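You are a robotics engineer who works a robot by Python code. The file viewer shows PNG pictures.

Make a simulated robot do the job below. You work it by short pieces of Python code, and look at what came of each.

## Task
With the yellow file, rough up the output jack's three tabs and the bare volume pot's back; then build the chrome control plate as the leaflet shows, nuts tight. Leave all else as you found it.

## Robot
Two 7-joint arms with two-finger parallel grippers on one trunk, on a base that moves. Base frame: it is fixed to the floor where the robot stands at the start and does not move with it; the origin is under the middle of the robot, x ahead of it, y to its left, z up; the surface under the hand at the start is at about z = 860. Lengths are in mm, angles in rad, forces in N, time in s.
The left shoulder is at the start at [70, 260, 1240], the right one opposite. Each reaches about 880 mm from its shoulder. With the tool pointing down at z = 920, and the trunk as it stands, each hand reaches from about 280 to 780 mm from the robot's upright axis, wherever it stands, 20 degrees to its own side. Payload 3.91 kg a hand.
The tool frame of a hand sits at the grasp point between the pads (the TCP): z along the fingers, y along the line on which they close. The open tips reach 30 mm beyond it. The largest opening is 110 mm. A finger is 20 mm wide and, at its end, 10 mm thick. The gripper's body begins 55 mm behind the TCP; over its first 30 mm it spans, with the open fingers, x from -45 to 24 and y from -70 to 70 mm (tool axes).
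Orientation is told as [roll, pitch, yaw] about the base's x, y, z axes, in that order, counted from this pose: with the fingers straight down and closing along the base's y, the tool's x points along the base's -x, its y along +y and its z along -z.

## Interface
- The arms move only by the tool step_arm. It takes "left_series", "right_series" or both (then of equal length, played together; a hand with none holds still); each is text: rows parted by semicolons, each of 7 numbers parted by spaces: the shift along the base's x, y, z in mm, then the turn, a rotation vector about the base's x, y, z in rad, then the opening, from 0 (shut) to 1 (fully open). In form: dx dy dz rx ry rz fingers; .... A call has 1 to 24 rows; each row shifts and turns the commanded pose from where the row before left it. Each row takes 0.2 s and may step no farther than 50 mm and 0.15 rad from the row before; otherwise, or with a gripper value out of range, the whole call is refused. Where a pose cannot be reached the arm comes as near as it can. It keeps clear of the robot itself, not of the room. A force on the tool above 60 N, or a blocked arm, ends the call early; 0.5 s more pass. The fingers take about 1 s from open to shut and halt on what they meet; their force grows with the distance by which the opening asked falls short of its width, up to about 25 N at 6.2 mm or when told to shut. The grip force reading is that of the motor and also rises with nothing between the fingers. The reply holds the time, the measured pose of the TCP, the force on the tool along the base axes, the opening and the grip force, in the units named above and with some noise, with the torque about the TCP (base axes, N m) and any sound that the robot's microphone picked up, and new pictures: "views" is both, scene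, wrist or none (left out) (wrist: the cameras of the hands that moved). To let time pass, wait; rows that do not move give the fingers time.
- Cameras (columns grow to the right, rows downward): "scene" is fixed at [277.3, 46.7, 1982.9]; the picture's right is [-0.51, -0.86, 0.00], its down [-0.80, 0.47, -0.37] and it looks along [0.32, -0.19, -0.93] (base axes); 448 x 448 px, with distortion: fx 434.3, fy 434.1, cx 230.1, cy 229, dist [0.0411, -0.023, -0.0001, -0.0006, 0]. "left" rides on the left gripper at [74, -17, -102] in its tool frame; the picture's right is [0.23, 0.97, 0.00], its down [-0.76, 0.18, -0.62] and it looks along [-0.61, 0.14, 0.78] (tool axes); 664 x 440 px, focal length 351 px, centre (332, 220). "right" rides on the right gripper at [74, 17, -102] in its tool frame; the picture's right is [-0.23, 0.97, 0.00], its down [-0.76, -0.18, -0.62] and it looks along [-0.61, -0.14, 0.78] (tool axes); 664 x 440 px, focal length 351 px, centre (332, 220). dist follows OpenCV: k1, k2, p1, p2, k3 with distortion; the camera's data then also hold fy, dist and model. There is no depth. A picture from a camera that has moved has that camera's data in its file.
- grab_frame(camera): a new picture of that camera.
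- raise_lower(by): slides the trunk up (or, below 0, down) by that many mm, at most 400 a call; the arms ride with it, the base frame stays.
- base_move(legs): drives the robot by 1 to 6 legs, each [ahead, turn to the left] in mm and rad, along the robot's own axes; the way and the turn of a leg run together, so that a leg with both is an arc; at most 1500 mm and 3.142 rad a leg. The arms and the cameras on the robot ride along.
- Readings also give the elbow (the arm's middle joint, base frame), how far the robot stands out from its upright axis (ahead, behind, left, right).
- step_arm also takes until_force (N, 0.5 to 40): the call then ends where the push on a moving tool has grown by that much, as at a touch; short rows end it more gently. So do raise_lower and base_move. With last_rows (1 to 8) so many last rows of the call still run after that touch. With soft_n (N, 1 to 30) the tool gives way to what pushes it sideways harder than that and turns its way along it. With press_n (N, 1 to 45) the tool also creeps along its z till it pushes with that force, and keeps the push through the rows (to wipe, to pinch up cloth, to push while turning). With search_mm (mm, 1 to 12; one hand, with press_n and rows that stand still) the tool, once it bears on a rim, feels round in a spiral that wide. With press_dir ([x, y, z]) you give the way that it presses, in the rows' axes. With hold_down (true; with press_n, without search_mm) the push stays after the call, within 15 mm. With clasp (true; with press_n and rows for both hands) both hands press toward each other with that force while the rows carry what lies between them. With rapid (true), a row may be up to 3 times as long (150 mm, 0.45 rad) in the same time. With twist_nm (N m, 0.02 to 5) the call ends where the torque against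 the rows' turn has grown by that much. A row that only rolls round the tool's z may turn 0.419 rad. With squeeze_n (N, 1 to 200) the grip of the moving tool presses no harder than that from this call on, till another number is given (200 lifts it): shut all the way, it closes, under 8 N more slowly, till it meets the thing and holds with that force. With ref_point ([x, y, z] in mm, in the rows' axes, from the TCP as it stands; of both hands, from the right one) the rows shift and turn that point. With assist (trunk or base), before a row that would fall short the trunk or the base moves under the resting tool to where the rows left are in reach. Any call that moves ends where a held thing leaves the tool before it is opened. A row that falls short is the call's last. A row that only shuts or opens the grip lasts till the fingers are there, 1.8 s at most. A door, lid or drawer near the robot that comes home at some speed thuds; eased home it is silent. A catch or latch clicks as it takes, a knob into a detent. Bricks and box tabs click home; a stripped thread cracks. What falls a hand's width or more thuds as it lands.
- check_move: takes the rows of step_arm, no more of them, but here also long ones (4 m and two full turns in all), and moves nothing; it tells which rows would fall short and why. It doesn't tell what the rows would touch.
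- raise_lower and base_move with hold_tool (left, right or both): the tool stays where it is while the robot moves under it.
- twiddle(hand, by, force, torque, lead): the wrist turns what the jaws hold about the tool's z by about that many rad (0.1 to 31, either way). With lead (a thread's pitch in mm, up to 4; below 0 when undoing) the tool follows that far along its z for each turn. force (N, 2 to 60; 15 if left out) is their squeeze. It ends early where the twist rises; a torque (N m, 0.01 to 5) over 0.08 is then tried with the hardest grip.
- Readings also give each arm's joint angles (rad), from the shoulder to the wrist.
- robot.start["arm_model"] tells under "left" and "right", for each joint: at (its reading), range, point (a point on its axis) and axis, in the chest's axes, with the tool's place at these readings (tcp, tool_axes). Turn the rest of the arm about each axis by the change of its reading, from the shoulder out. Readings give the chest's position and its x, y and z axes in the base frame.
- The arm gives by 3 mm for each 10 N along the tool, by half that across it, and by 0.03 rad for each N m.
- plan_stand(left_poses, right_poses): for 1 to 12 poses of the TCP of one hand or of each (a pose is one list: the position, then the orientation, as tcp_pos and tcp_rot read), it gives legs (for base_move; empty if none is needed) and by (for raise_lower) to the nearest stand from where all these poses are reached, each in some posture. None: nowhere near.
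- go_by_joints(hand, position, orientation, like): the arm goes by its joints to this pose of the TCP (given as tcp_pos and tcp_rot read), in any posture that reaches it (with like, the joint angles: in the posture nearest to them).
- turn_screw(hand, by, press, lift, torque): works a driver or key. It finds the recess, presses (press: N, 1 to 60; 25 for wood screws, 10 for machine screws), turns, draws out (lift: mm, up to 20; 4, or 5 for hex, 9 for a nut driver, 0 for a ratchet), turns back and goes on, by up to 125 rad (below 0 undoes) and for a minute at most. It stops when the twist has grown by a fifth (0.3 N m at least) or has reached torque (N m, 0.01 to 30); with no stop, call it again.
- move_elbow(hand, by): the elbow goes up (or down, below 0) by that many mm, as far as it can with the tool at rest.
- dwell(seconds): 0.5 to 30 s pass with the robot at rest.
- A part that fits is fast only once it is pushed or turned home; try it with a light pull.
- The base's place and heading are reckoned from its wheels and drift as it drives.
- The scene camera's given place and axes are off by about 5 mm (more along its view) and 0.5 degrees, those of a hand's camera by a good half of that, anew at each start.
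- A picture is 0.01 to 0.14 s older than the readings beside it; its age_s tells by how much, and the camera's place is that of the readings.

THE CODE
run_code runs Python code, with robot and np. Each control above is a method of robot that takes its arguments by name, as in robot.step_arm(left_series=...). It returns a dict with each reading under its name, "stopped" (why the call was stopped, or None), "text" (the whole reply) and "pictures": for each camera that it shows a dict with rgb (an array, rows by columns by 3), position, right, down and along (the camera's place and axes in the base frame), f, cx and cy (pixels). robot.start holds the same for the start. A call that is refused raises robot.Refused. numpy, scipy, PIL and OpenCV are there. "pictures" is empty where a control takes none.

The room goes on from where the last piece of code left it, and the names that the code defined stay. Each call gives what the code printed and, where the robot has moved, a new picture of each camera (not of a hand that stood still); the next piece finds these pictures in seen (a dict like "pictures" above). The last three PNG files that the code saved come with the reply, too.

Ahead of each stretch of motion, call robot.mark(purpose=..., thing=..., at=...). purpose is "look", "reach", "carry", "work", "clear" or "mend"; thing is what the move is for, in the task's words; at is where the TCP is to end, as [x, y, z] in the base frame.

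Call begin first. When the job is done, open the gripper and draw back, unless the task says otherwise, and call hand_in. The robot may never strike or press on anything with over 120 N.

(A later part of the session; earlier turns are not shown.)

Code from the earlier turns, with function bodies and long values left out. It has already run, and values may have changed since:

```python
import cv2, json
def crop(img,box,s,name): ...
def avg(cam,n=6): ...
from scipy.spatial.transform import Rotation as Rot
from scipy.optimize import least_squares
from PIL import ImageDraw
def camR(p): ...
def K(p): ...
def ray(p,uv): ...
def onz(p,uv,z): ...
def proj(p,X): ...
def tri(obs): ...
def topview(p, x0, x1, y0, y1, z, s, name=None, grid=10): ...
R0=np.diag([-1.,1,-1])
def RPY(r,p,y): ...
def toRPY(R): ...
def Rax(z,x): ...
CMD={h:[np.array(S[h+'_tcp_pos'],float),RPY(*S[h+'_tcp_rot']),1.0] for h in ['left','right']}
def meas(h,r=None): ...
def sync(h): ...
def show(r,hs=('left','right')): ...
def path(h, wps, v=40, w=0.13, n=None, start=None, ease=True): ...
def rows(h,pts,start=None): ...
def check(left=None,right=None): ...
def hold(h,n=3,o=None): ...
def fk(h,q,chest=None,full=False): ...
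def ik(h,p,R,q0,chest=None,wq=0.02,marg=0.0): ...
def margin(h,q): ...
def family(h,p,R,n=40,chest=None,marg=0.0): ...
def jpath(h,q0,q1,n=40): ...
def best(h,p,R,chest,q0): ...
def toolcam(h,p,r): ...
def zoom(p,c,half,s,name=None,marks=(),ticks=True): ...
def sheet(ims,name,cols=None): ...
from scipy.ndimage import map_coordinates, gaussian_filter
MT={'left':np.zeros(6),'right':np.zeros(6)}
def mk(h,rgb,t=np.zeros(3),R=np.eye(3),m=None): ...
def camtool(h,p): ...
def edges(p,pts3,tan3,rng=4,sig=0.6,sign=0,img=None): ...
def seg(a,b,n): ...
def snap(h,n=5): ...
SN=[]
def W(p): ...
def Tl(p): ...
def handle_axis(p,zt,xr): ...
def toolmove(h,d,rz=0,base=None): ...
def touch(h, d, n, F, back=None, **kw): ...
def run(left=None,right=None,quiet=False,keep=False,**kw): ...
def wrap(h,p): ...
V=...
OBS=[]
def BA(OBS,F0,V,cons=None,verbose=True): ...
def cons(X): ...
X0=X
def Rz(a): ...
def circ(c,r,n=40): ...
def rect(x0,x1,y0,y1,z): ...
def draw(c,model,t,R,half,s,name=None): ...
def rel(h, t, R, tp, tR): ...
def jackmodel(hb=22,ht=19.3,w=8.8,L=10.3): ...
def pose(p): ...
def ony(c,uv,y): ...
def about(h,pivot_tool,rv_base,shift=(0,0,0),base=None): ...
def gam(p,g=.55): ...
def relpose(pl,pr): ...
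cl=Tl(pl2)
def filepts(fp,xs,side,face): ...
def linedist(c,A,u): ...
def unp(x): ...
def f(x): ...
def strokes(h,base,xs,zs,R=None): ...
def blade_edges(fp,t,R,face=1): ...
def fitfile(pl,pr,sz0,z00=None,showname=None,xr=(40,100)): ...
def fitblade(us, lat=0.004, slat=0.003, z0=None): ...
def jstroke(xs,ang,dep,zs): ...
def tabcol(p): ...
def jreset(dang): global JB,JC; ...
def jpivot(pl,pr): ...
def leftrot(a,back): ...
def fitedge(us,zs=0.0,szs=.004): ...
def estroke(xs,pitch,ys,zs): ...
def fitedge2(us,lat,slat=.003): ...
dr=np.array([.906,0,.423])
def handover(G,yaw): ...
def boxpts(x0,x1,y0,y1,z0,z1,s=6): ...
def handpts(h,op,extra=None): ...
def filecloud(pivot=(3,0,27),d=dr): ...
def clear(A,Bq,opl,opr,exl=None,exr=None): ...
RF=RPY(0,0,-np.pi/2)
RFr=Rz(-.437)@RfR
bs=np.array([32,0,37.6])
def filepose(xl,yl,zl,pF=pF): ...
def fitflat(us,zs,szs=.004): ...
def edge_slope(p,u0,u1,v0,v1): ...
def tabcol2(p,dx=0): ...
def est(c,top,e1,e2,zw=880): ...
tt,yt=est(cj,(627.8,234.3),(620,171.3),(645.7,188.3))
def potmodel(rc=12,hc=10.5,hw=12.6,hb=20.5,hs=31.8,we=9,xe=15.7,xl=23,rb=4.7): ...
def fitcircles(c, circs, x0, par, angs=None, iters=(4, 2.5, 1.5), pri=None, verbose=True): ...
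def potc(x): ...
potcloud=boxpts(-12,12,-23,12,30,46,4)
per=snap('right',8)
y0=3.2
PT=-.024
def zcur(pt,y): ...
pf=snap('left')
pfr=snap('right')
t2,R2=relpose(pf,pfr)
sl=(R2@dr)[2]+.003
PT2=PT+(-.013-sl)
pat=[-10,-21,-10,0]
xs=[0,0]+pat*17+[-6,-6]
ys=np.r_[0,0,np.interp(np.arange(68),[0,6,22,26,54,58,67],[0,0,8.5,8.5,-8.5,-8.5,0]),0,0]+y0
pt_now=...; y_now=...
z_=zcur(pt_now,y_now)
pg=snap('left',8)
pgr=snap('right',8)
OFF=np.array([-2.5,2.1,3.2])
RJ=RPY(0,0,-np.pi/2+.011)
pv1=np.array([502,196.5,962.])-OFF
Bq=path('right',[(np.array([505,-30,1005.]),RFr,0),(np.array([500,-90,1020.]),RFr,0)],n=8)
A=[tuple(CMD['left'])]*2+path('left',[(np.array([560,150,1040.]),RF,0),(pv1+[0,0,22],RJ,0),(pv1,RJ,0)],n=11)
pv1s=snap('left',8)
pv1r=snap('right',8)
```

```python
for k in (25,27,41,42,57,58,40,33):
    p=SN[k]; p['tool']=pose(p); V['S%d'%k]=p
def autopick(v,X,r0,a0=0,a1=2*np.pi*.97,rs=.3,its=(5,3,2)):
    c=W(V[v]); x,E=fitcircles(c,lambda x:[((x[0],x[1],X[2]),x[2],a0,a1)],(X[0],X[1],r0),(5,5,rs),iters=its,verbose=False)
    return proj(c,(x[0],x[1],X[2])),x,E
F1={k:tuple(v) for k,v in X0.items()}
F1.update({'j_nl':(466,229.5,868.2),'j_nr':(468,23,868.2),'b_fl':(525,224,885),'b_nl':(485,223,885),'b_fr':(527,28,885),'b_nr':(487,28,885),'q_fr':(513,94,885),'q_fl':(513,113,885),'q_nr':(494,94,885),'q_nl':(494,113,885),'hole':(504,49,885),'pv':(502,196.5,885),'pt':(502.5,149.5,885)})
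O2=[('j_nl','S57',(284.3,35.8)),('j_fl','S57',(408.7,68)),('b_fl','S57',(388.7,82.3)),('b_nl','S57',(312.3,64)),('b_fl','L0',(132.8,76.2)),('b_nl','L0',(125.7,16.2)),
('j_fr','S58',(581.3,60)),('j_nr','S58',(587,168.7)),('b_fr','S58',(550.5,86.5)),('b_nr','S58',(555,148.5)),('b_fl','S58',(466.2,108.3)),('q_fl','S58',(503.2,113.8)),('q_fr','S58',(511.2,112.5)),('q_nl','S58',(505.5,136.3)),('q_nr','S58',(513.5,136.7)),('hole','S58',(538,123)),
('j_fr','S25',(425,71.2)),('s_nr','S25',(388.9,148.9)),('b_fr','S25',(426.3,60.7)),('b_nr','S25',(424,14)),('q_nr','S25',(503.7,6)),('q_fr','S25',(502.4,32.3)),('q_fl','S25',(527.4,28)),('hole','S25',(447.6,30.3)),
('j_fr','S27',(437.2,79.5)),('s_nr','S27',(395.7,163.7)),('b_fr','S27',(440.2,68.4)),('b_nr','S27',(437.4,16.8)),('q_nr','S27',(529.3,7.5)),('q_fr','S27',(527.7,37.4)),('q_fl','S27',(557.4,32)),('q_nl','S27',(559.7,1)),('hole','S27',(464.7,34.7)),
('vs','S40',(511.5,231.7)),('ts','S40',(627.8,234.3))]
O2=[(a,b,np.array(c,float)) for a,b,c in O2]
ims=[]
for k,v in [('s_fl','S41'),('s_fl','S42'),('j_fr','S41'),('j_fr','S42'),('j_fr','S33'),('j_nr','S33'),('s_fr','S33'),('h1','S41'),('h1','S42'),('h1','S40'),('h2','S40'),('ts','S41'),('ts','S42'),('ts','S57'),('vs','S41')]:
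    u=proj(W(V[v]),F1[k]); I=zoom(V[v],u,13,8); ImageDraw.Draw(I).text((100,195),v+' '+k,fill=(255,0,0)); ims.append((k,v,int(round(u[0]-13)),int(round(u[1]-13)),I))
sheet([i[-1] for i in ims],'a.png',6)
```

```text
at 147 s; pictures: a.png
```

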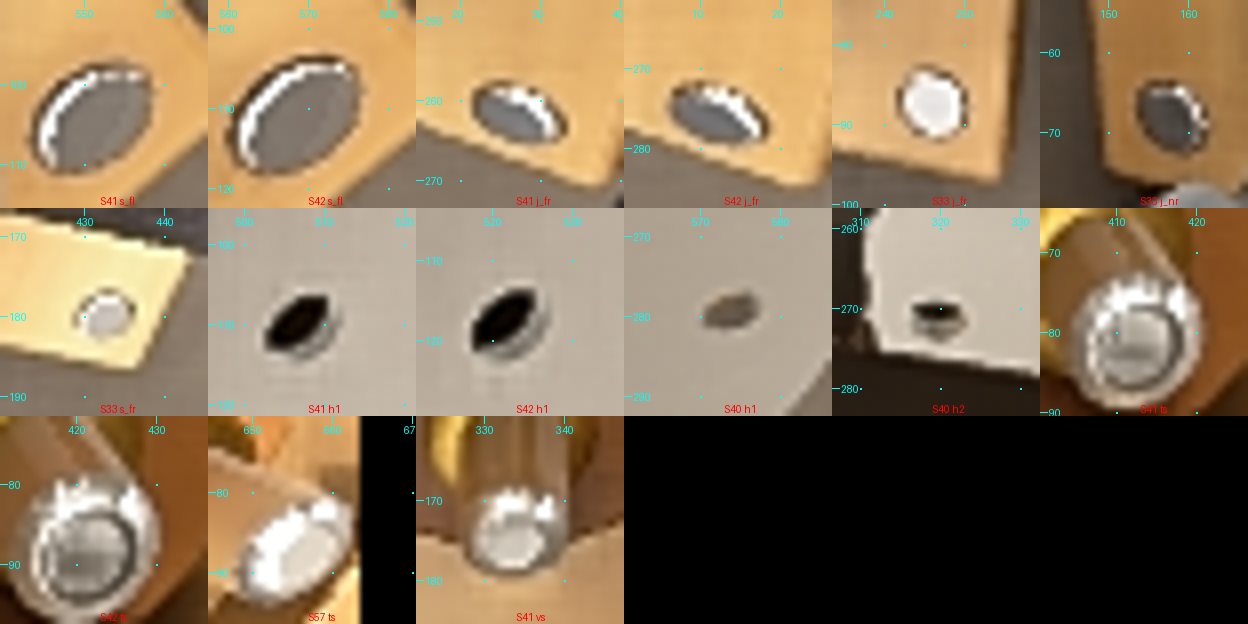

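```python
pk={0:(92,118),1:(296,116),2:(519,113),3:(718,114),4:(933,104),5:(1172,119),6:(104,314),7:(303,328),8:(511,324),9:(731,311),10:(938,321),11:(1133,346),12:(85,556),13:(308,556),14:(513,545)}
O3=[(ims[i][0],ims[i][1],np.array([ims[i][2]+(a%208)/8-.5,ims[i][3]+(b%208)/8-.5])) for i,(a,b) in pk.items()]
def cons(X):
    z=[X[k][2] for k in X if k.startswith('s_')]; zj=[X[k][2] for k in X if k.startswith('j_')]; zb=[X[k][2] for k in X if k[:2] in('b_','q_','ho')]
    return [(a-z[0])/.1 for a in z[1:]]+[(a-zj[0])/.1 for a in zj[1:]]+[(a-zb[0])/.1 for a in zb[1:]]+[(X['vs'][2]-X['ts'][2])/.1,(X['h1'][2]-X['h2'][2])/.1]
OB=OBS+O2+O3
m,X1,C=BA(OB,F1,V,cons)
```

```text
{'left': [0.0424, -1.5946, -0.3762, -0.0009, 0.0035, -0.0], 'right': [0.2165, 0.9407, 0.2623, 0.0027, -0.0036, -0.0008]} [0.3487 0.3134 0.3852 0.0015 0.0019 0.0016] [ 0.6267 -1.4132  0.0001]
L0 [-0.203  -0.4848  0.8062 -0.0004 -0.0008 -0.    ]
L1 [-0.1563 -0.6594 -0.6384  0.0003  0.0013 -0.0002]
L3 [-0.1417  0.141   0.475   0.0003  0.0006 -0.0004]
R0 [ 0.2487  0.3761  0.1859  0.0003 -0.0004 -0.0003]
R1 [ 0.5106 -0.0724 -0.0654 -0.0002 -0.0007 -0.0008]
S25 [-0.6048  1.4304 -0.0698  0.0018  0.0009  0.0008]
S27 [-0.3702 -0.0651 -0.3612 -0.      0.0005  0.0002]
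S33 [-0.1365 -0.2945  0.218  -0.0004 -0.0001 -0.0004]
S40 [ 0.1225 -0.0057  0.3799  0.0002  0.0007 -0.0004]
S41 [-0.4895  0.3016  0.3087 -0.0004 -0.0003 -0.0003]
S42 [-0.0785  0.2189  0.0932 -0.0006 -0.0003 -0.0001]
S57 [ 0.3233  0.1509 -0.7062 -0.0002  0.0003 -0.0004]
S58 [ 1.173  -0.8187 -0.6795 -0.     -0.0005 -0.0003]
b_fl [522.4 224.  884.9] [0.5 0.5 0.6]
b_fr [525.1  29.1 884.9] [0.4 0.5 0.6]
b_nl [483.9 223.4 884.9] [0.5 0.5 0.6]
b_nr [486.2  28.9 884.9] [0.4 0.5 0.6]
h1 [688.5 269.8 879.3] [0.6 0.4 0.6]
h2 [689.9 131.7 879.4] [0.5 0.4 0.6]
hole [502.8  49.2 884.9] [0.4 0.5 0.6]
j_fl [533.7 229.5 869.5] [0.5 0.5 0.6]
j_fr [536.1  23.8 869.5] [0.4 0.4 0.6]
j_nl [467.9 228.9 869.5] [0.5 0.5 0.6]
j_nr [470.5  23.  869.5] [0.5 0.6 0.6]
jb [627.1 136.9 899.4] [0.4 0.4 0.7]
q_fl [512.  112.7 884.9] [0.4 0.5 0.6]
q_fr [512.2  93.9 884.9] [0.4 0.5 0.6]
q_nl [492.3 112.4 884.9] [0.4 0.6 0.6]
q_nr [492.6  93.9 884.9] [0.4 0.5 0.6]
s_fl [708.5 284.  869.3] [0.7 0.5 0.7]
s_fr [711.3 -21.8 869.3] [0.6 0.5 0.7]
s_nl [612.5 282.9 869.3] [0.5 0.5 0.7]
s_nr [615.6 -22.8 869.3] [0.5 0.5 0.7]
ts [638.5 255.2 901. ] [0.4 0.4 0.6]
vs [639.9 207.7 900.9] [0.4 0.4 0.6]
rms 0.15892738496802528 []
at 147 s; pictures: none, as the robot has not moved
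```

```python
MT.update({h:m[h].copy() for h in m}); cl=mk('left',None); cr=mk('right',None)
def fc(v,X,r0,a0,a1,z=884.9):
    c=C[v][0]; return fitcircles(c,lambda x:[((x[0],x[1],z),x[2],a0,a1)],(X[0],X[1],r0),(5,5,1),iters=(6,3,2))
x,E=fc('S57',(502,196.5),12.7,-.35,3.5); PV=x
xa,Ea=fc('L0',(502,196.5),12.7,0,6.2)
xb,Eb=fc('S27',(502.5,149.5),12.7,-1.6,1.0); xc,Ec=fc('S25',(502.5,149.5),12.7,-1.6,1.0); xd,Ed=fc('L0',(502.5,149.5),12.7,-.5,2.8)
def potc2(x): return [((x[0],x[1],x[2]-.8),x[3],-.75,1.05)]
xp,Ep=fitcircles(Tl(pg),potc2,(0,0,46,11.8),(3,3,.01,.01))
print(onz(cl,(335.3,188),46-32), 'wafer corner',onz(cl,(304,136),33.4),onz(cl,(295.5,173),33.4))
sheet([zoom(SN[57],(335,135),45,7,marks=list(E)),zoom(pg,(335,150),45,7,marks=list(Ep)),zoom(V['L0'],(70,35),(45,45),7,marks=list(Ea)+list(Ed))],'a.png')
print(C['S57'][1],toRPY(C['S57'][2]))
```

```text
[501.15 194.48  12.45] [0.05 0.09 0.06] rms 0.22
[501.28 194.68  12.4 ] [0.05 0.05 0.03] rms 0.24
[502.04 149.42  12.33] [0.18 0.09 0.14] rms 0.15
[501.7  149.48  12.6 ] [0.21 0.1  0.16] rms 0.14
[501.8  148.61  12.4 ] [0.09 0.13 0.11] rms 0.2
[ 0.17  0.43 46.   11.8 ] [0.06 0.11 0.01 0.01] rms 0.37
[ 0.285848   0.1343648 14.       ] wafer corner [ 10.03924469 -15.37964406  33.4       ] [ -8.27242204 -15.91161865  33.4       ]
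[501.14294985 196.20254799 960.82287747] [ 0.00347459  0.00001757 -1.55603252]
at 147 s; pictures: a.png
```

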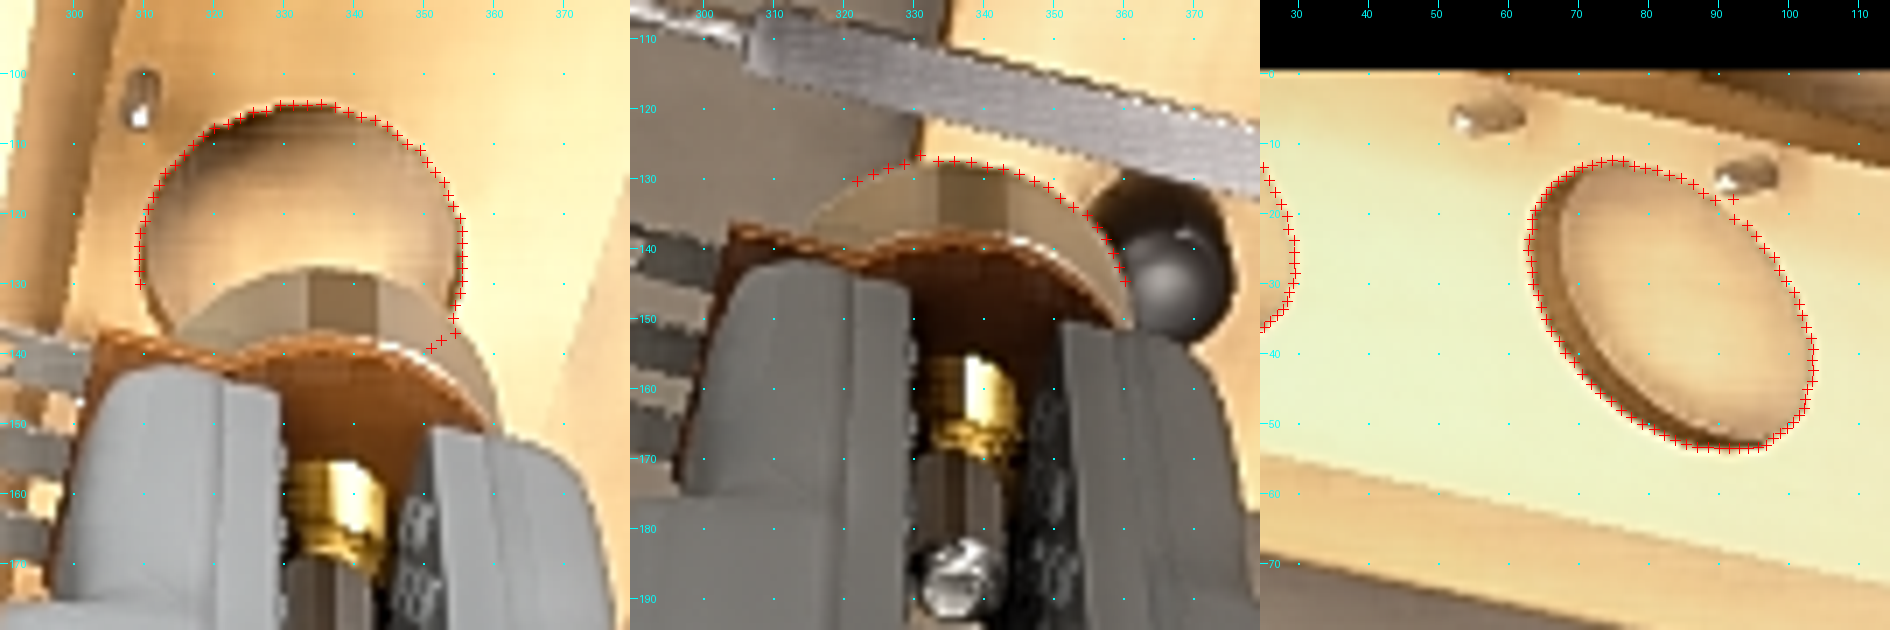

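```python
_,t57,R57=C['S57']
pc,Rc=rel('left',t57,R57,(500.9,194.35,933.),RPY(0,0,-1.556+.033))
r=run(left=path('left',[(pc+[0,0,8],Rc,0),(pc,Rc,0)],v=10))
p=snap('left',8); t_,R_=pose(p)
zoom(p,(335,120),(60,50),9,'a.png'); print(t_)
```

```text
left pos [501.5, 195.1, 933.0] rot [0.001, -0.002, -1.524] F [0.4, 0.1, -0.4] T [0.02, 0.03, -0.03] open 7.7 gf 25.0
['clock: 148.0', "left joints allow a turn about the tool's z of: [4.712, -1.222]"] stopped None
snap 59 left cam-cmd [-1.6  2.2  3.2] meas-cmd [-2.8  2.6  2. ] rot [ 0.0013 -0.0073  0.0024] [-0.0018 -0.0046  0.0028]
[502.10333171 194.94340838 933.59716226]
at 148 s; pictures: scene, left, a.png
```

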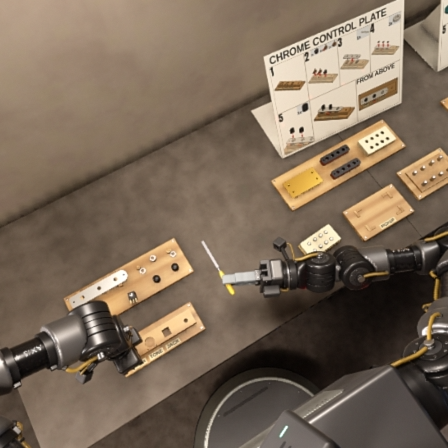

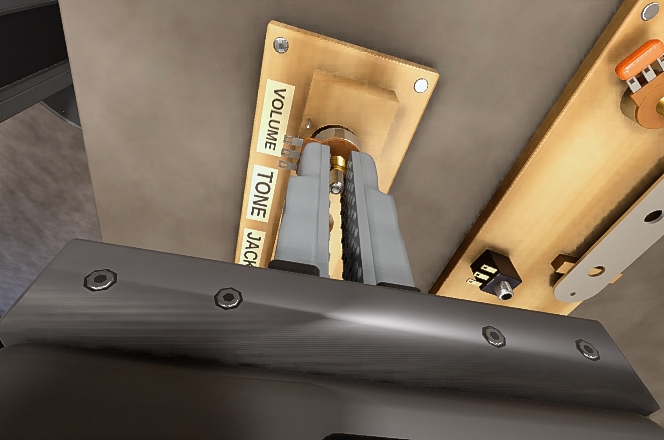

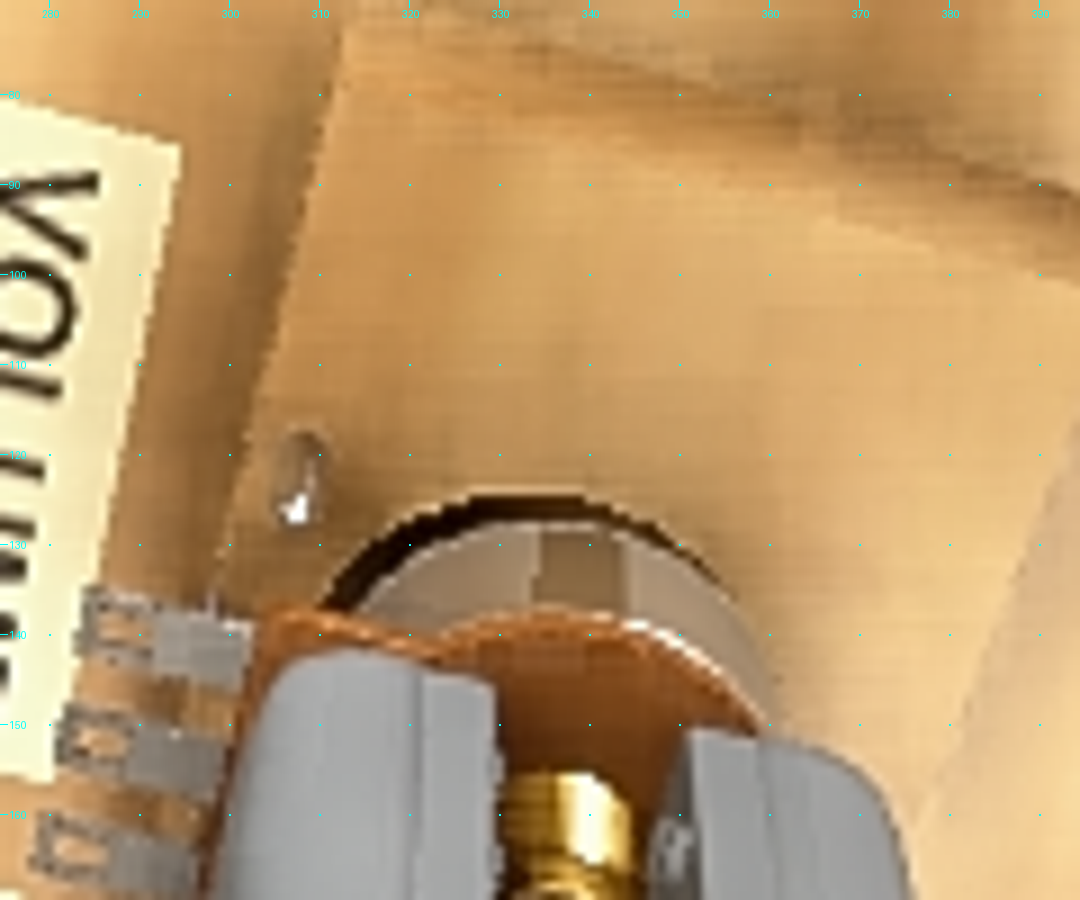

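```python
def spot(p,u,r=9):
    # centre of a small round feature from its outline
    g=gaussian_filter(p['rgb'].astype(float),(.6,.6,0)); u=np.array(u,float)
    for it in range(2):
        pts=[]
        for a in np.linspace(0,2*np.pi,32,endpoint=False):
            ss=np.arange(1.5,r,.1); q=u+ss[:,None]*[np.cos(a),np.sin(a)]
            pr=np.array([map_coordinates(g[...,c],[q[:,1],q[:,0]],order=1,mode='nearest') for c in range(3)])
            ch=(pr[0]-pr[2])/(pr[0]+pr[2]+20); th=(np.median(ch[-8:])+np.median(ch[:8]))/2
            i=np.where(ch<th)[0]
            if len(i): pts.append(q[i[-1]])
        e=cv2.fitEllipse(np.float32(pts)); u=np.array(e[0])
    return u
def locate(p,obs,X=None,sig=.4):
    X=X or X1; t0,R0_=pose(p)
    def cam(x): return mk(p['h'],p['rgb'],t0+x[:3],Rot.from_rotvec(x[3:]).as_matrix()@R0_)
    f=lambda x:np.r_[np.concatenate([(proj(cam(x),X[k])-u)/sig for k,u in obs]),x/[1,1,1,.002,.002,.002]]
    s=least_squares(f,np.zeros(6),x_scale=[1,1,1,.002,.002,.002]); print('locate',s.x.round(4),(s.fun[:-6]*sig).round(1))
    return cam(s.x),t0+s.x[:3],Rot.from_rotvec(s.x[3:]).as_matrix()@R0_
def screws(p,keys,r=10):
    c=mk(p['h'],p['rgb'],*pose(p)); return [(k,spot(p,proj(c,X1[k]),r)) for k in keys]
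print(spot(SN[57],(284,36),10),spot(SN[57],(409,68),10))
ob=screws(p,['j_nl','j_fl'],11); print(ob)
c_,t_,R_=locate(p,ob)
print(t_,'nest in tool',R_.T@(np.array([501.2,194.55,884.9])-t_))
zt=t_[2]-884.9
x,E=fitcircles(Tl(p),lambda x:[((x[0],x[1],zt),12.43,-1.0,.5)],(0,-.8),(3,3),iters=(1.8,1.2))
```

```text
[284.26116943  35.7101593 ] [408.91275024  68.21994019]
[('j_nl', array([280.63290405,  44.42022324])), ('j_fl', array([420.70083618,  85.46054077]))]
locate [-0.6019  0.346  -0.0554  0.0001  0.0003  0.0006] [-0.1  0.1  0.  -0.1]
[501.50141928 195.28939243 933.54171548] nest in tool [-0.70390442 -0.4409423  48.64117729]
[-0.72 -0.42] [0.06 0.11] rms 0.15
at 148 s; pictures: none, as the robot has not moved
```

```python
pc,Rc=toolmove('left',(-.9,-.73,0))
A=[(pc+[0,0,-.5],Rc,0)]+[(pc+[0,0,-.5-1.1*(i+1)],Rc,0) for i in range(11)]
r=run(left=A,until_force=5,keep=(0,0,1))
p=snap('left',6); c_,t_,R_=locate(p,screws(p,['j_nl','j_fl'],11)); print(t_,'pot bottom',t_[2]-46)
zoom(p,(335,140),(60,50),9,'a.png')
```

```text
left pos [502.8, 194.0, 924.4] rot [0.001, -0.002, -1.524] F [-0.9, -0.3, -0.5] T [-0.03, 0.04, 0.01] open 7.7 gf 25.1
['clock: 150.8', "left joints allow a turn about the tool's z of: [4.712, -1.222]", "stopped in row 11 (left hand): the force on the tool changed by as much as was asked; the commanded pose now lies on the row's line, as far along as the tool got"] stopped stopped in row 11 (left hand): the force on the tool changed by as much as was asked; the commanded pose now lies on the row's line, as far along as the tool got
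snap 60 left cam-cmd [-1.6  2.3  0.4] meas-cmd [-0.8  2.4  0. ] rot [ 0.0018 -0.0045  0.0018] [-0.0018 -0.0046  0.0028]
locate [-1.0119 -0.2863 -0.3828 -0.0001  0.0004  0.0005] [-0.   0.1 -0.1 -0.1]
[501.37948759 193.67595881 924.21805803] pot bottom 878.2180580300604
at 151 s; pictures: scene, left, a.png
```

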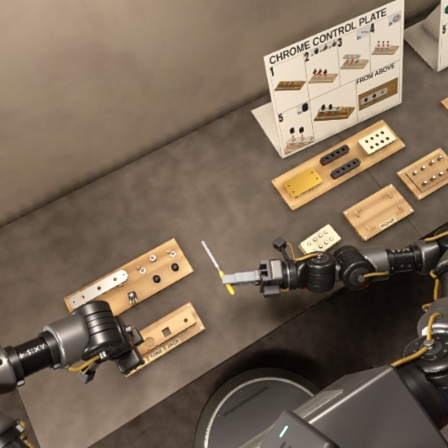

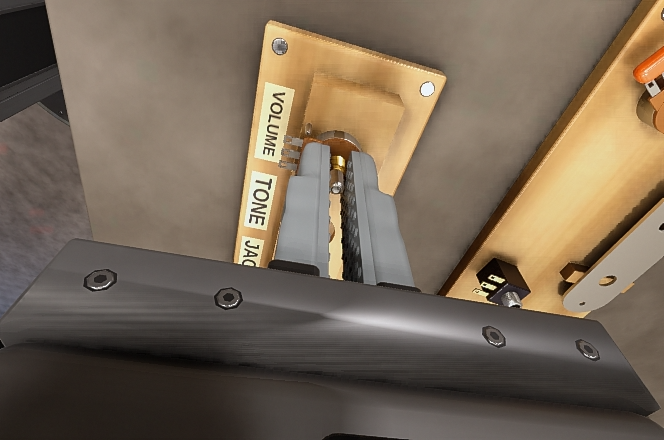

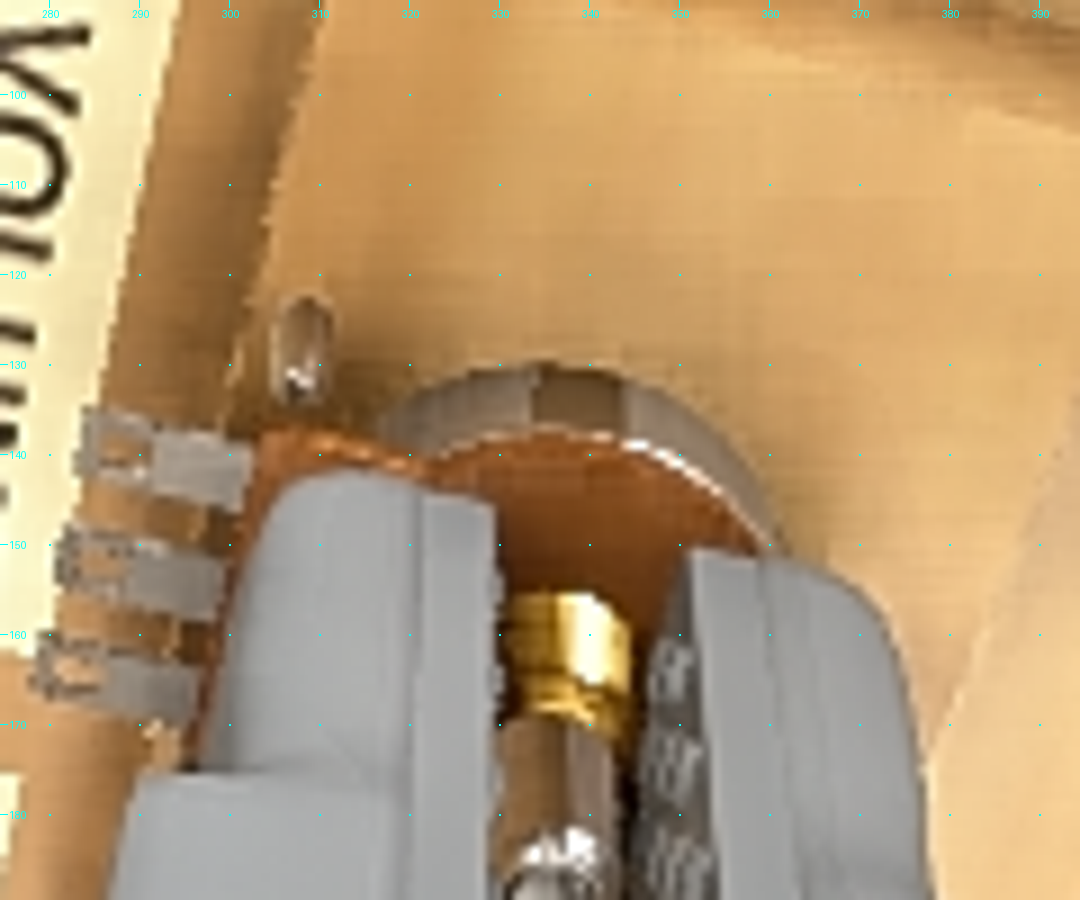

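```python
def setoff(t_):
    global OFF
    OFF=t_-CMD['left'][0]; print('OFF',OFF.round(2))
setoff(t_)
p_,R_,_=CMD['left']
robot.mark(purpose='clear',thing='volume pot',at=(p_+[0,0,30]).round(1).tolist())
A=[(p_,R_,.2),(p_,R_,.2)]+path('left',[(p_+[0,0,26],R_,.22)],n=3,start=(p_,R_,.2))
r=run(left=A,quiet=True)
pvr=snap('left',4)
Rt_=RPY(0,0,yt-np.pi/2); pt_=np.array([638.5,255.2,927.])-OFF
A=path('left',[(np.array([570,228,965.]),RPY(0,0,-1.78),.22),(pt_+[0,0,16],Rt_,.22),(pt_,Rt_,.22)],v=30)
robot.mark(purpose='reach',thing='tone pot',at=[638.5,255.2,913.5])
r=run(left=A)
p=snap('left')
x,E=fitcircles(Tl(p),potc,(0,0,59),(3,3,1.5))
sheet([draw(Tl(p),potmodel(),x,R0@Rz(np.pi/2),60,6),zoom(pvr,(335,135),60,6)],'a.png')
```

```text
OFF [-2.19  2.06 -0.18]
snap 61 left cam-cmd [-2.8  3.5  1.1] meas-cmd [-3.1  3.4 -0.2] rot [ 0.0016 -0.0072  0.0024] [-0.0017 -0.0066  0.0028]
left pos [637.1, 254.4, 927.7] rot [0.002, 0.001, -2.009] F [0.5, 0.5, -0.8] T [0.01, -0.01, 0.02] open 24.6 gf 0.1
['clock: 155.1', "left joints allow a turn about the tool's z of: [3.84, -2.443]"] stopped None
snap 62 left cam-cmd [-0.7  1.8  0.2] meas-cmd [-3.6  1.3  0.5] rot [ 0.0007 -0.0048  0.0059] [ 0.0001 -0.0022  0.0056]
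[ 0.88  0.03 57.71] [0.22 0.09 0.48] rms 0.52
at 155 s; pictures: scene, left, a.png
```

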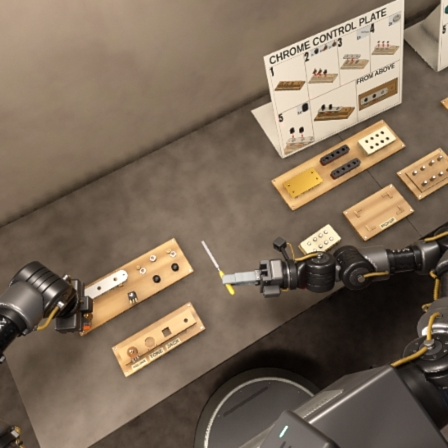

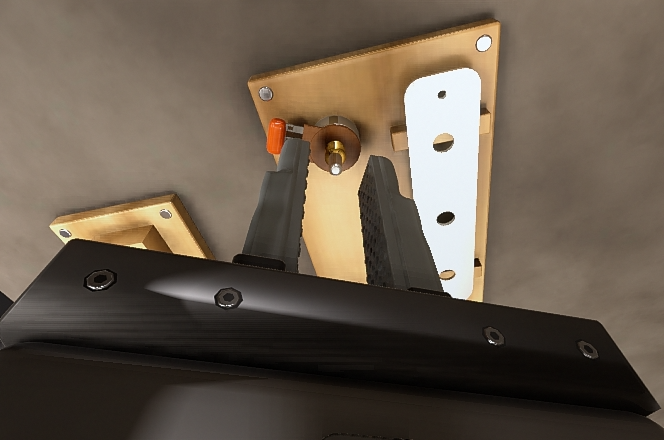

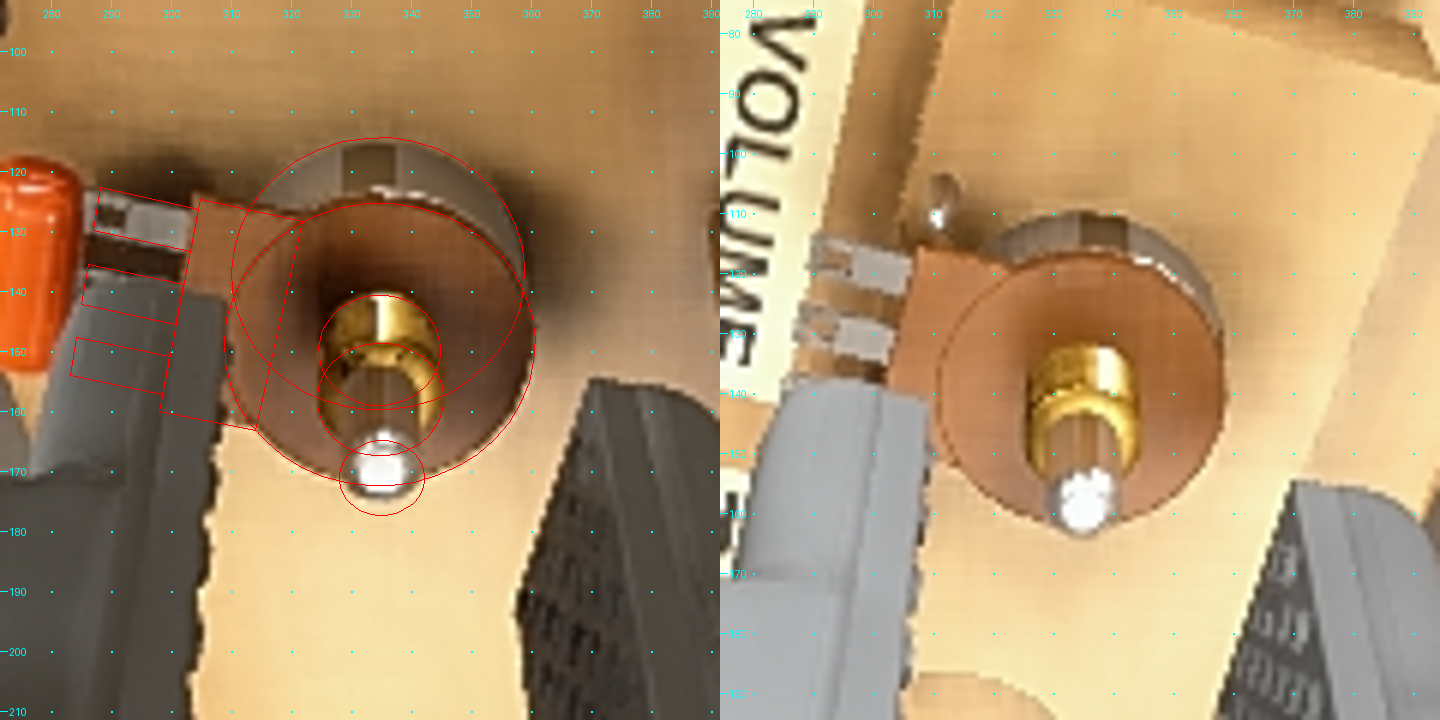

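```python
TONE_VIEW=p
c_,t_,R_=locate(p,screws(p,['s_nl','s_fl'],11)); print(t_); setoff(t_); TONE_C=c_
pc,Rc=toolmove('left',(.9,0,t_[2]-914.2))
r=run(left=path('left',[(pc,Rc,.15)],n=3)+[(pc,Rc,.15),(pc,Rc,0),(pc,Rc,0)])
pt0=snap('left'); c_,t_,R_=locate(pt0,screws(pt0,['s_nl','s_fl'],11)); print(t_); setoff(t_); ZP=t_[2]-868
assert 6.5<r['left_opening']<9
p_,R_,_=CMD['left']
RJ=RPY(0,0,-np.pi/2+.013); pt1=np.array([501.85,149.0,884.9+ZP+4])-OFF
A=path('left',[(p_+[0,0,35],R_,0),(np.array([560,185,975.]),RPY(0,0,-1.72),0),(pt1+[0,0,20],RJ,0),(pt1,RJ,0)],v=27)
robot.mark(purpose='carry',thing='tone pot',at=[501.9,149,924.5])
r=run(left=A)
p=snap('left',8)
sheet([zoom(pt0,(320,150),(60,50),7),zoom(p,(320,130),(60,50),7)],'a.png')
```

```text
locate [-0.1428 -0.2139  0.0918 -0.      0.0005  0.0017] [ 0.1  0.3 -0.1 -0.3]
[638.40779588 254.46182849 927.62617778]
OFF [-2.28  1.32  0.44]
left pos [639.8, 256.5, 914.9] rot [-0.001, 0.003, -2.01] F [0.4, -1.0, -0.2] T [0.01, 0.0, -0.03] open 7.5 gf 24.9
['clock: 156.7', "left joints allow a turn about the tool's z of: [3.84, -2.443]"] stopped None
snap 63 left cam-cmd [-1.4  1.8  0.7] meas-cmd [-1.3  2.5  1.1] rot [ 0.0036 -0.0011  0.0047] [ 0.0031 -0.0004  0.0046]
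locate [-0.1926  0.0597 -0.7295 -0.0001  0.0007  0.0017] [ 0.1  0.3 -0.1 -0.3]
[639.52321278 256.18908918 913.92976472]
OFF [-1.55  2.24  0.17]
left pos [498.7, 147.8, 935.2] rot [0.001, 0.003, -1.557] F [-0.3, -0.7, -0.5] T [-0.01, -0.01, 0.0] open 7.5 gf 24.8
['clock: 159.4', "left joints allow a turn about the tool's z of: [4.712, -1.222]"] stopped None
snap 64 left cam-cmd [-3.6  1.3  1.1] meas-cmd [-4.7  1.   0.5] rot [ 0.0049 -0.002   0.0001] [ 0.003  -0.001   0.0008]
at 159 s; pictures: scene, left, a.png
```

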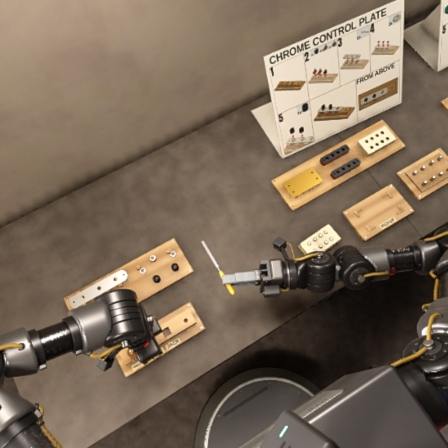

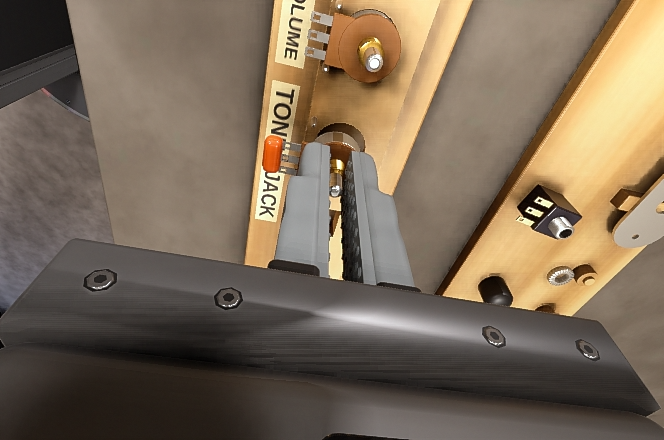

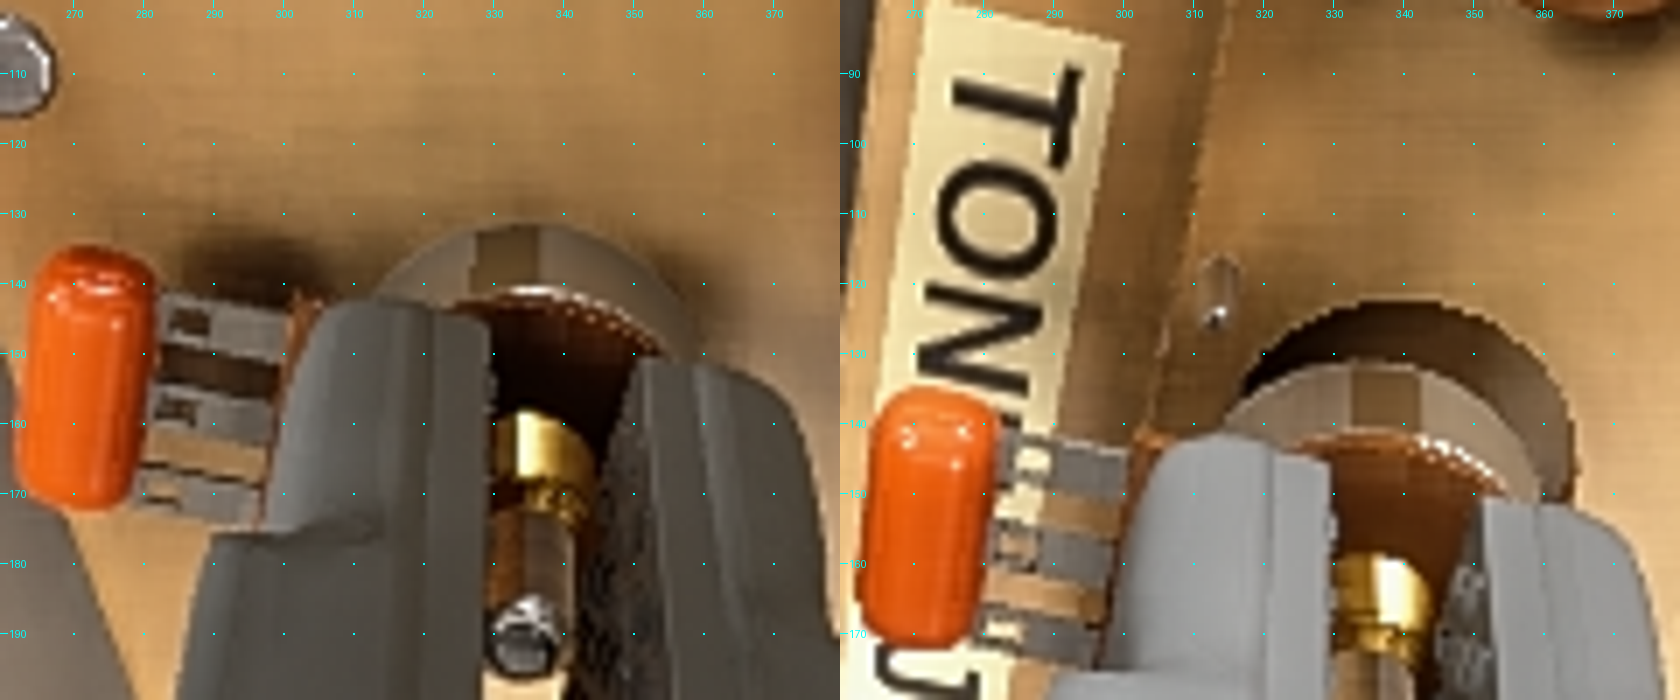

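```python
t_,R_=pose(p); zt=t_[2]-884.9; print(t_,zt)
xp,Ep=fitcircles(Tl(p),potc2,(-1.5,0,ZP,11.8),(3,3,.01,.01),iters=(2.5,1.5))
xn,En=fitcircles(Tl(p),lambda x:[((x[0],x[1],zt),12.43,-.9,1.6)],(0,2.5),(3,3),iters=(3,2,1.2))
w1=onz(cl,(302,141),ZP-12.6);w2=onz(cl,(295.5,175),ZP-12.6); print(w1,w2)
l1=onz(cl,(282.5,141.5),ZP-12);l2=onz(cl,(300.3,144.5),ZP-12); print('lug dir',l1-l2)
zoom(p,(335,135),45,8,'a.png',marks=list(Ep)+list(En))
```

```text
[499.23699345 147.91444384 935.48836814] 50.58836813743358
[-1.5   0.37 45.93 11.8 ] [0.05 0.09 0.01 0.01] rms 0.15
[-0.    2.32] [0.05 0.06] rms 0.15
[  7.67007709 -15.7961416   33.32976472] [ -9.25171282 -15.74350033  33.32976472]
lug dir [-0.33628073 -7.53867414  0.        ]
at 159 s; pictures: a.png
```

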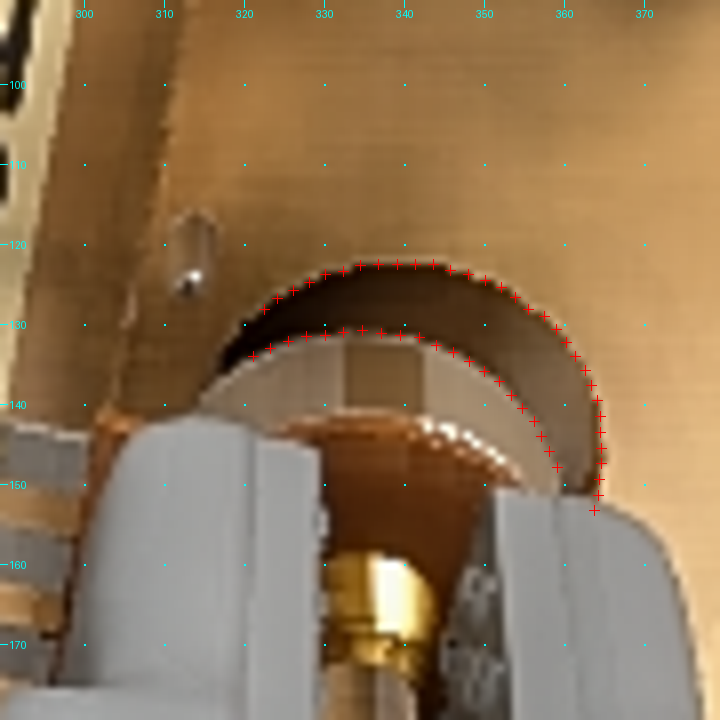

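```python
pc,Rc=toolmove('left',(1.5,1.95,0))
A=[(pc+[0,0,-1],Rc,0),(pc+[0,0,-2],Rc,0)]+[(pc+[0,0,-2-1.2*(i+1)],Rc,0) for i in range(11)]
z_before=t_[2]
r=run(left=A,until_force=5,keep=(0,0,1))
p=snap('left',6); t_,R_=pose(p); print(t_,'pot bottom',t_[2]-ZP)
zoom(p,(325,140),(60,50),9,'a.png')
```

```text
left pos [501.3, 149.1, 928.2] rot [0.001, 0.003, -1.557] F [-0.4, 0.6, 0.6] T [0.01, 0.0, -0.02] open 7.5 gf 25.1
['clock: 161.8', "left joints allow a turn about the tool's z of: [4.712, -1.222]", "stopped in row 10 (left hand): the force on the tool changed by as much as was asked; the commanded pose now lies on the row's line, as far along as the tool got"] stopped stopped in row 10 (left hand): the force on the tool changed by as much as was asked; the commanded pose now lies on the row's line, as far along as the tool got
snap 65 left cam-cmd [-3.   2.   0.6] meas-cmd [-4.   0.8  0. ] rot [0.0024 0.0001 0.0021] [ 0.003  -0.001   0.0008]
[501.80361431 149.70464114 928.51124712] pot bottom 882.5814824010057
at 162 s; pictures: scene, left, a.png
```

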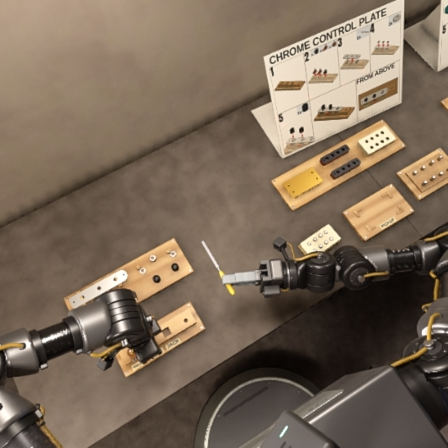

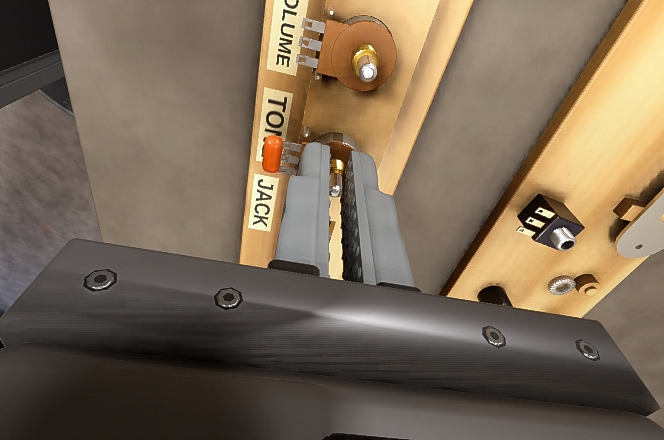

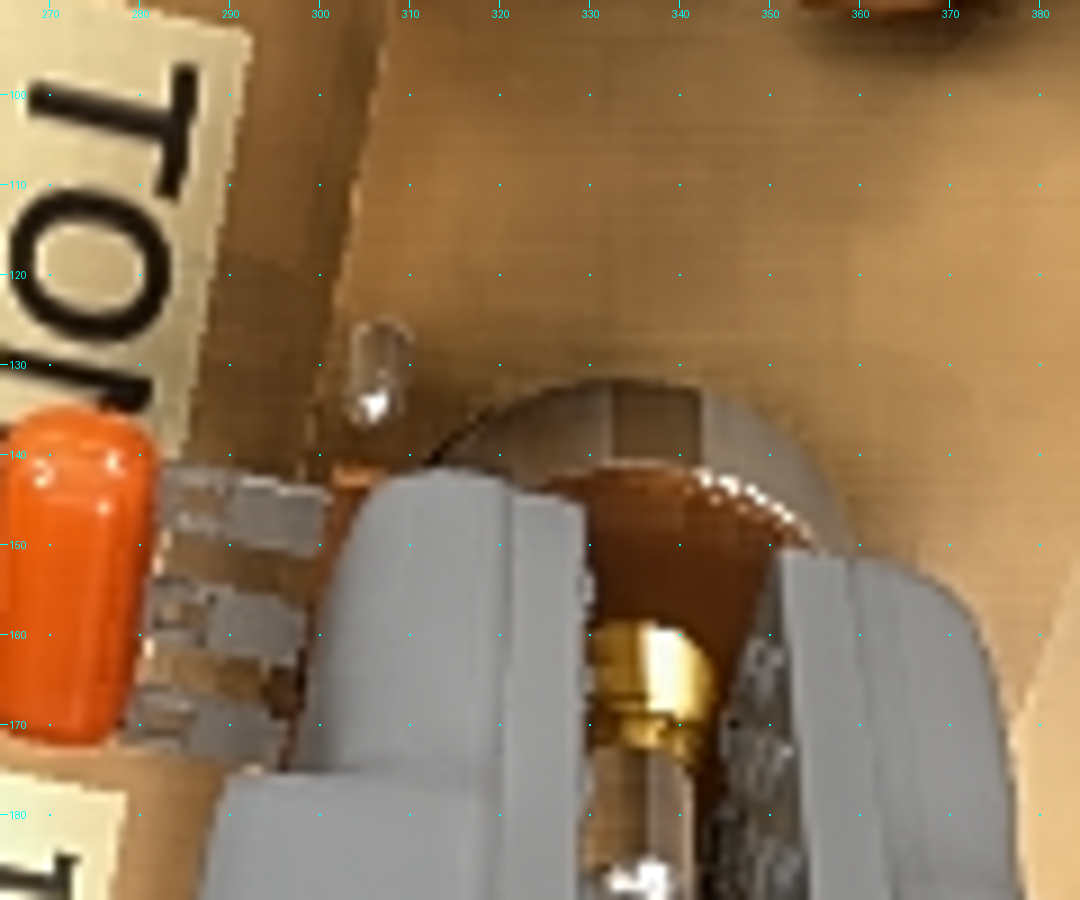

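```python
ZB=869.3
p_,R_,_=CMD['left']
A=[(toolmove('left',(-.5*s_,-.7*s_,0))[0],R_,0) for s_ in (.4,.8,1.1,1.1,1.1,1.1,1.1,1.1)]
r=run(left=A,press_n=4,keep=(0,0,1))
p=snap('left',6); t_,R_=pose(p); print(t_)
zoom(p,(325,140),(60,50),9,'a.png')
```

```text
left pos [500.3, 150.3, 924.6] rot [0.001, 0.003, -1.557] F [-0.8, 0.4, 2.7] T [0.0, 0.04, 0.01] open 7.5 gf 24.9
['clock: 163.6', "left joints allow a turn about the tool's z of: [4.712, -1.222]"] stopped None
snap 66 left cam-cmd [-2.4  1.2  1.2] meas-cmd [-4.3  2.6  0. ] rot [ 0.0031 -0.0009  0.0001] [ 0.003  -0.001   0.0008]
[501.23146031 149.62448833 925.19305804]
at 164 s; pictures: scene, a.png
```

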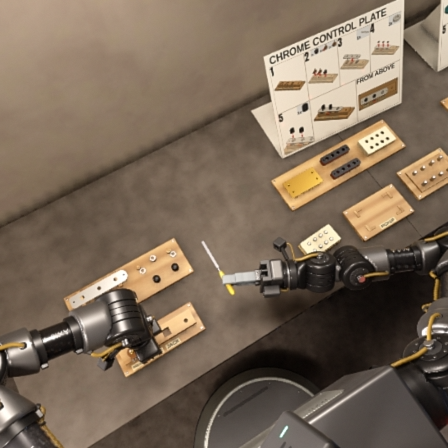

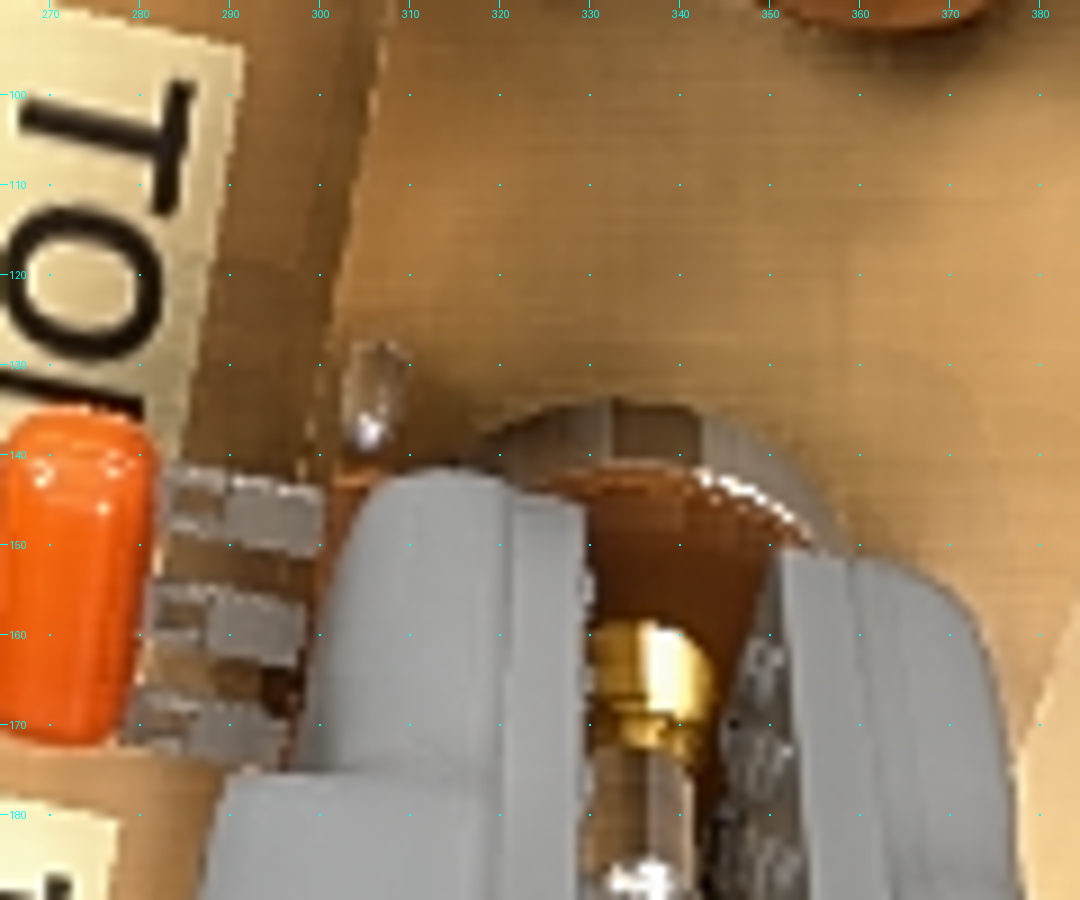

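```python
setoff(t_-[0,0,.3])
p_,R_,_=CMD['left']
robot.mark(purpose='clear',thing='tone pot',at=(p_+[0,0,30]).round(1).tolist())
A=[(p_,R_,.2),(p_,R_,.2)]+path('left',[(p_+[0,0,28],R_,.22)],n=3,start=(p_,R_,.2))
r=run(left=A,quiet=True)
ptr=snap('left',4)
Rj2=RPY(0,0,-.17-np.pi/2); pj2=np.array([625.6,136.3,940.])-OFF
A=path('left',[(np.array([570,142,962.]),RPY(0,0,-1.66),.22),(pj2+[0,0,8],Rj2,.22),(pj2,Rj2,.22)],v=30)
robot.mark(purpose='reach',thing='output jack',at=[625.6,136.3,924])
r=run(left=A)
p=snap('left'); t_,R_=pose(p); print(t_)
def jackmodel(hb=22,ht=19.3,wx=9.3,wy=8.85,L=10.3):
    M=[rect(-wx,wx,-wy,wy,hb),rect(-wx,wx,-wy,wy,0),circ((0,0,hb),4.7),circ((0,0,30),4.5)]
    for y in (-6.4,0,6.4): M.append(rect(-wx-L,-wx,y-1.65,y+1.65,ht))
    return M
sheet([draw(Tl(p),jackmodel(),np.array([0,0,t_[2]-ZB]),R0@Rz(np.pi/2),50,7),zoom(ptr,(335,90),(70,90),4)],'a.png')
```

```text
OFF [-3.34  1.9   0.29]
snap 67 left cam-cmd [-0.3  2.7 -0.4] meas-cmd [-2.4  2.2 -1.4] rot [ 0.0025 -0.0027  0.0004] [ 0.002  -0.001   0.0008]
left pos [626.6, 135.7, 936.0] rot [0.001, -0.004, -1.732] F [0.5, -0.5, 0.1] T [0.0, 0.0, -0.03] open 24.5 gf 0.1
['clock: 167.4', "left joints allow a turn about the tool's z of: [4.363, -1.92]"] stopped None
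snap 68 left cam-cmd [-2.8  0.5 -2. ] meas-cmd [-2.3  1.3 -3.7] rot [-0.0031 -0.0014  0.0094] [-0.0041 -0.0003  0.0088]
[626.3923417  135.30832015 936.87154589]
at 167 s; pictures: scene, left, a.png
```

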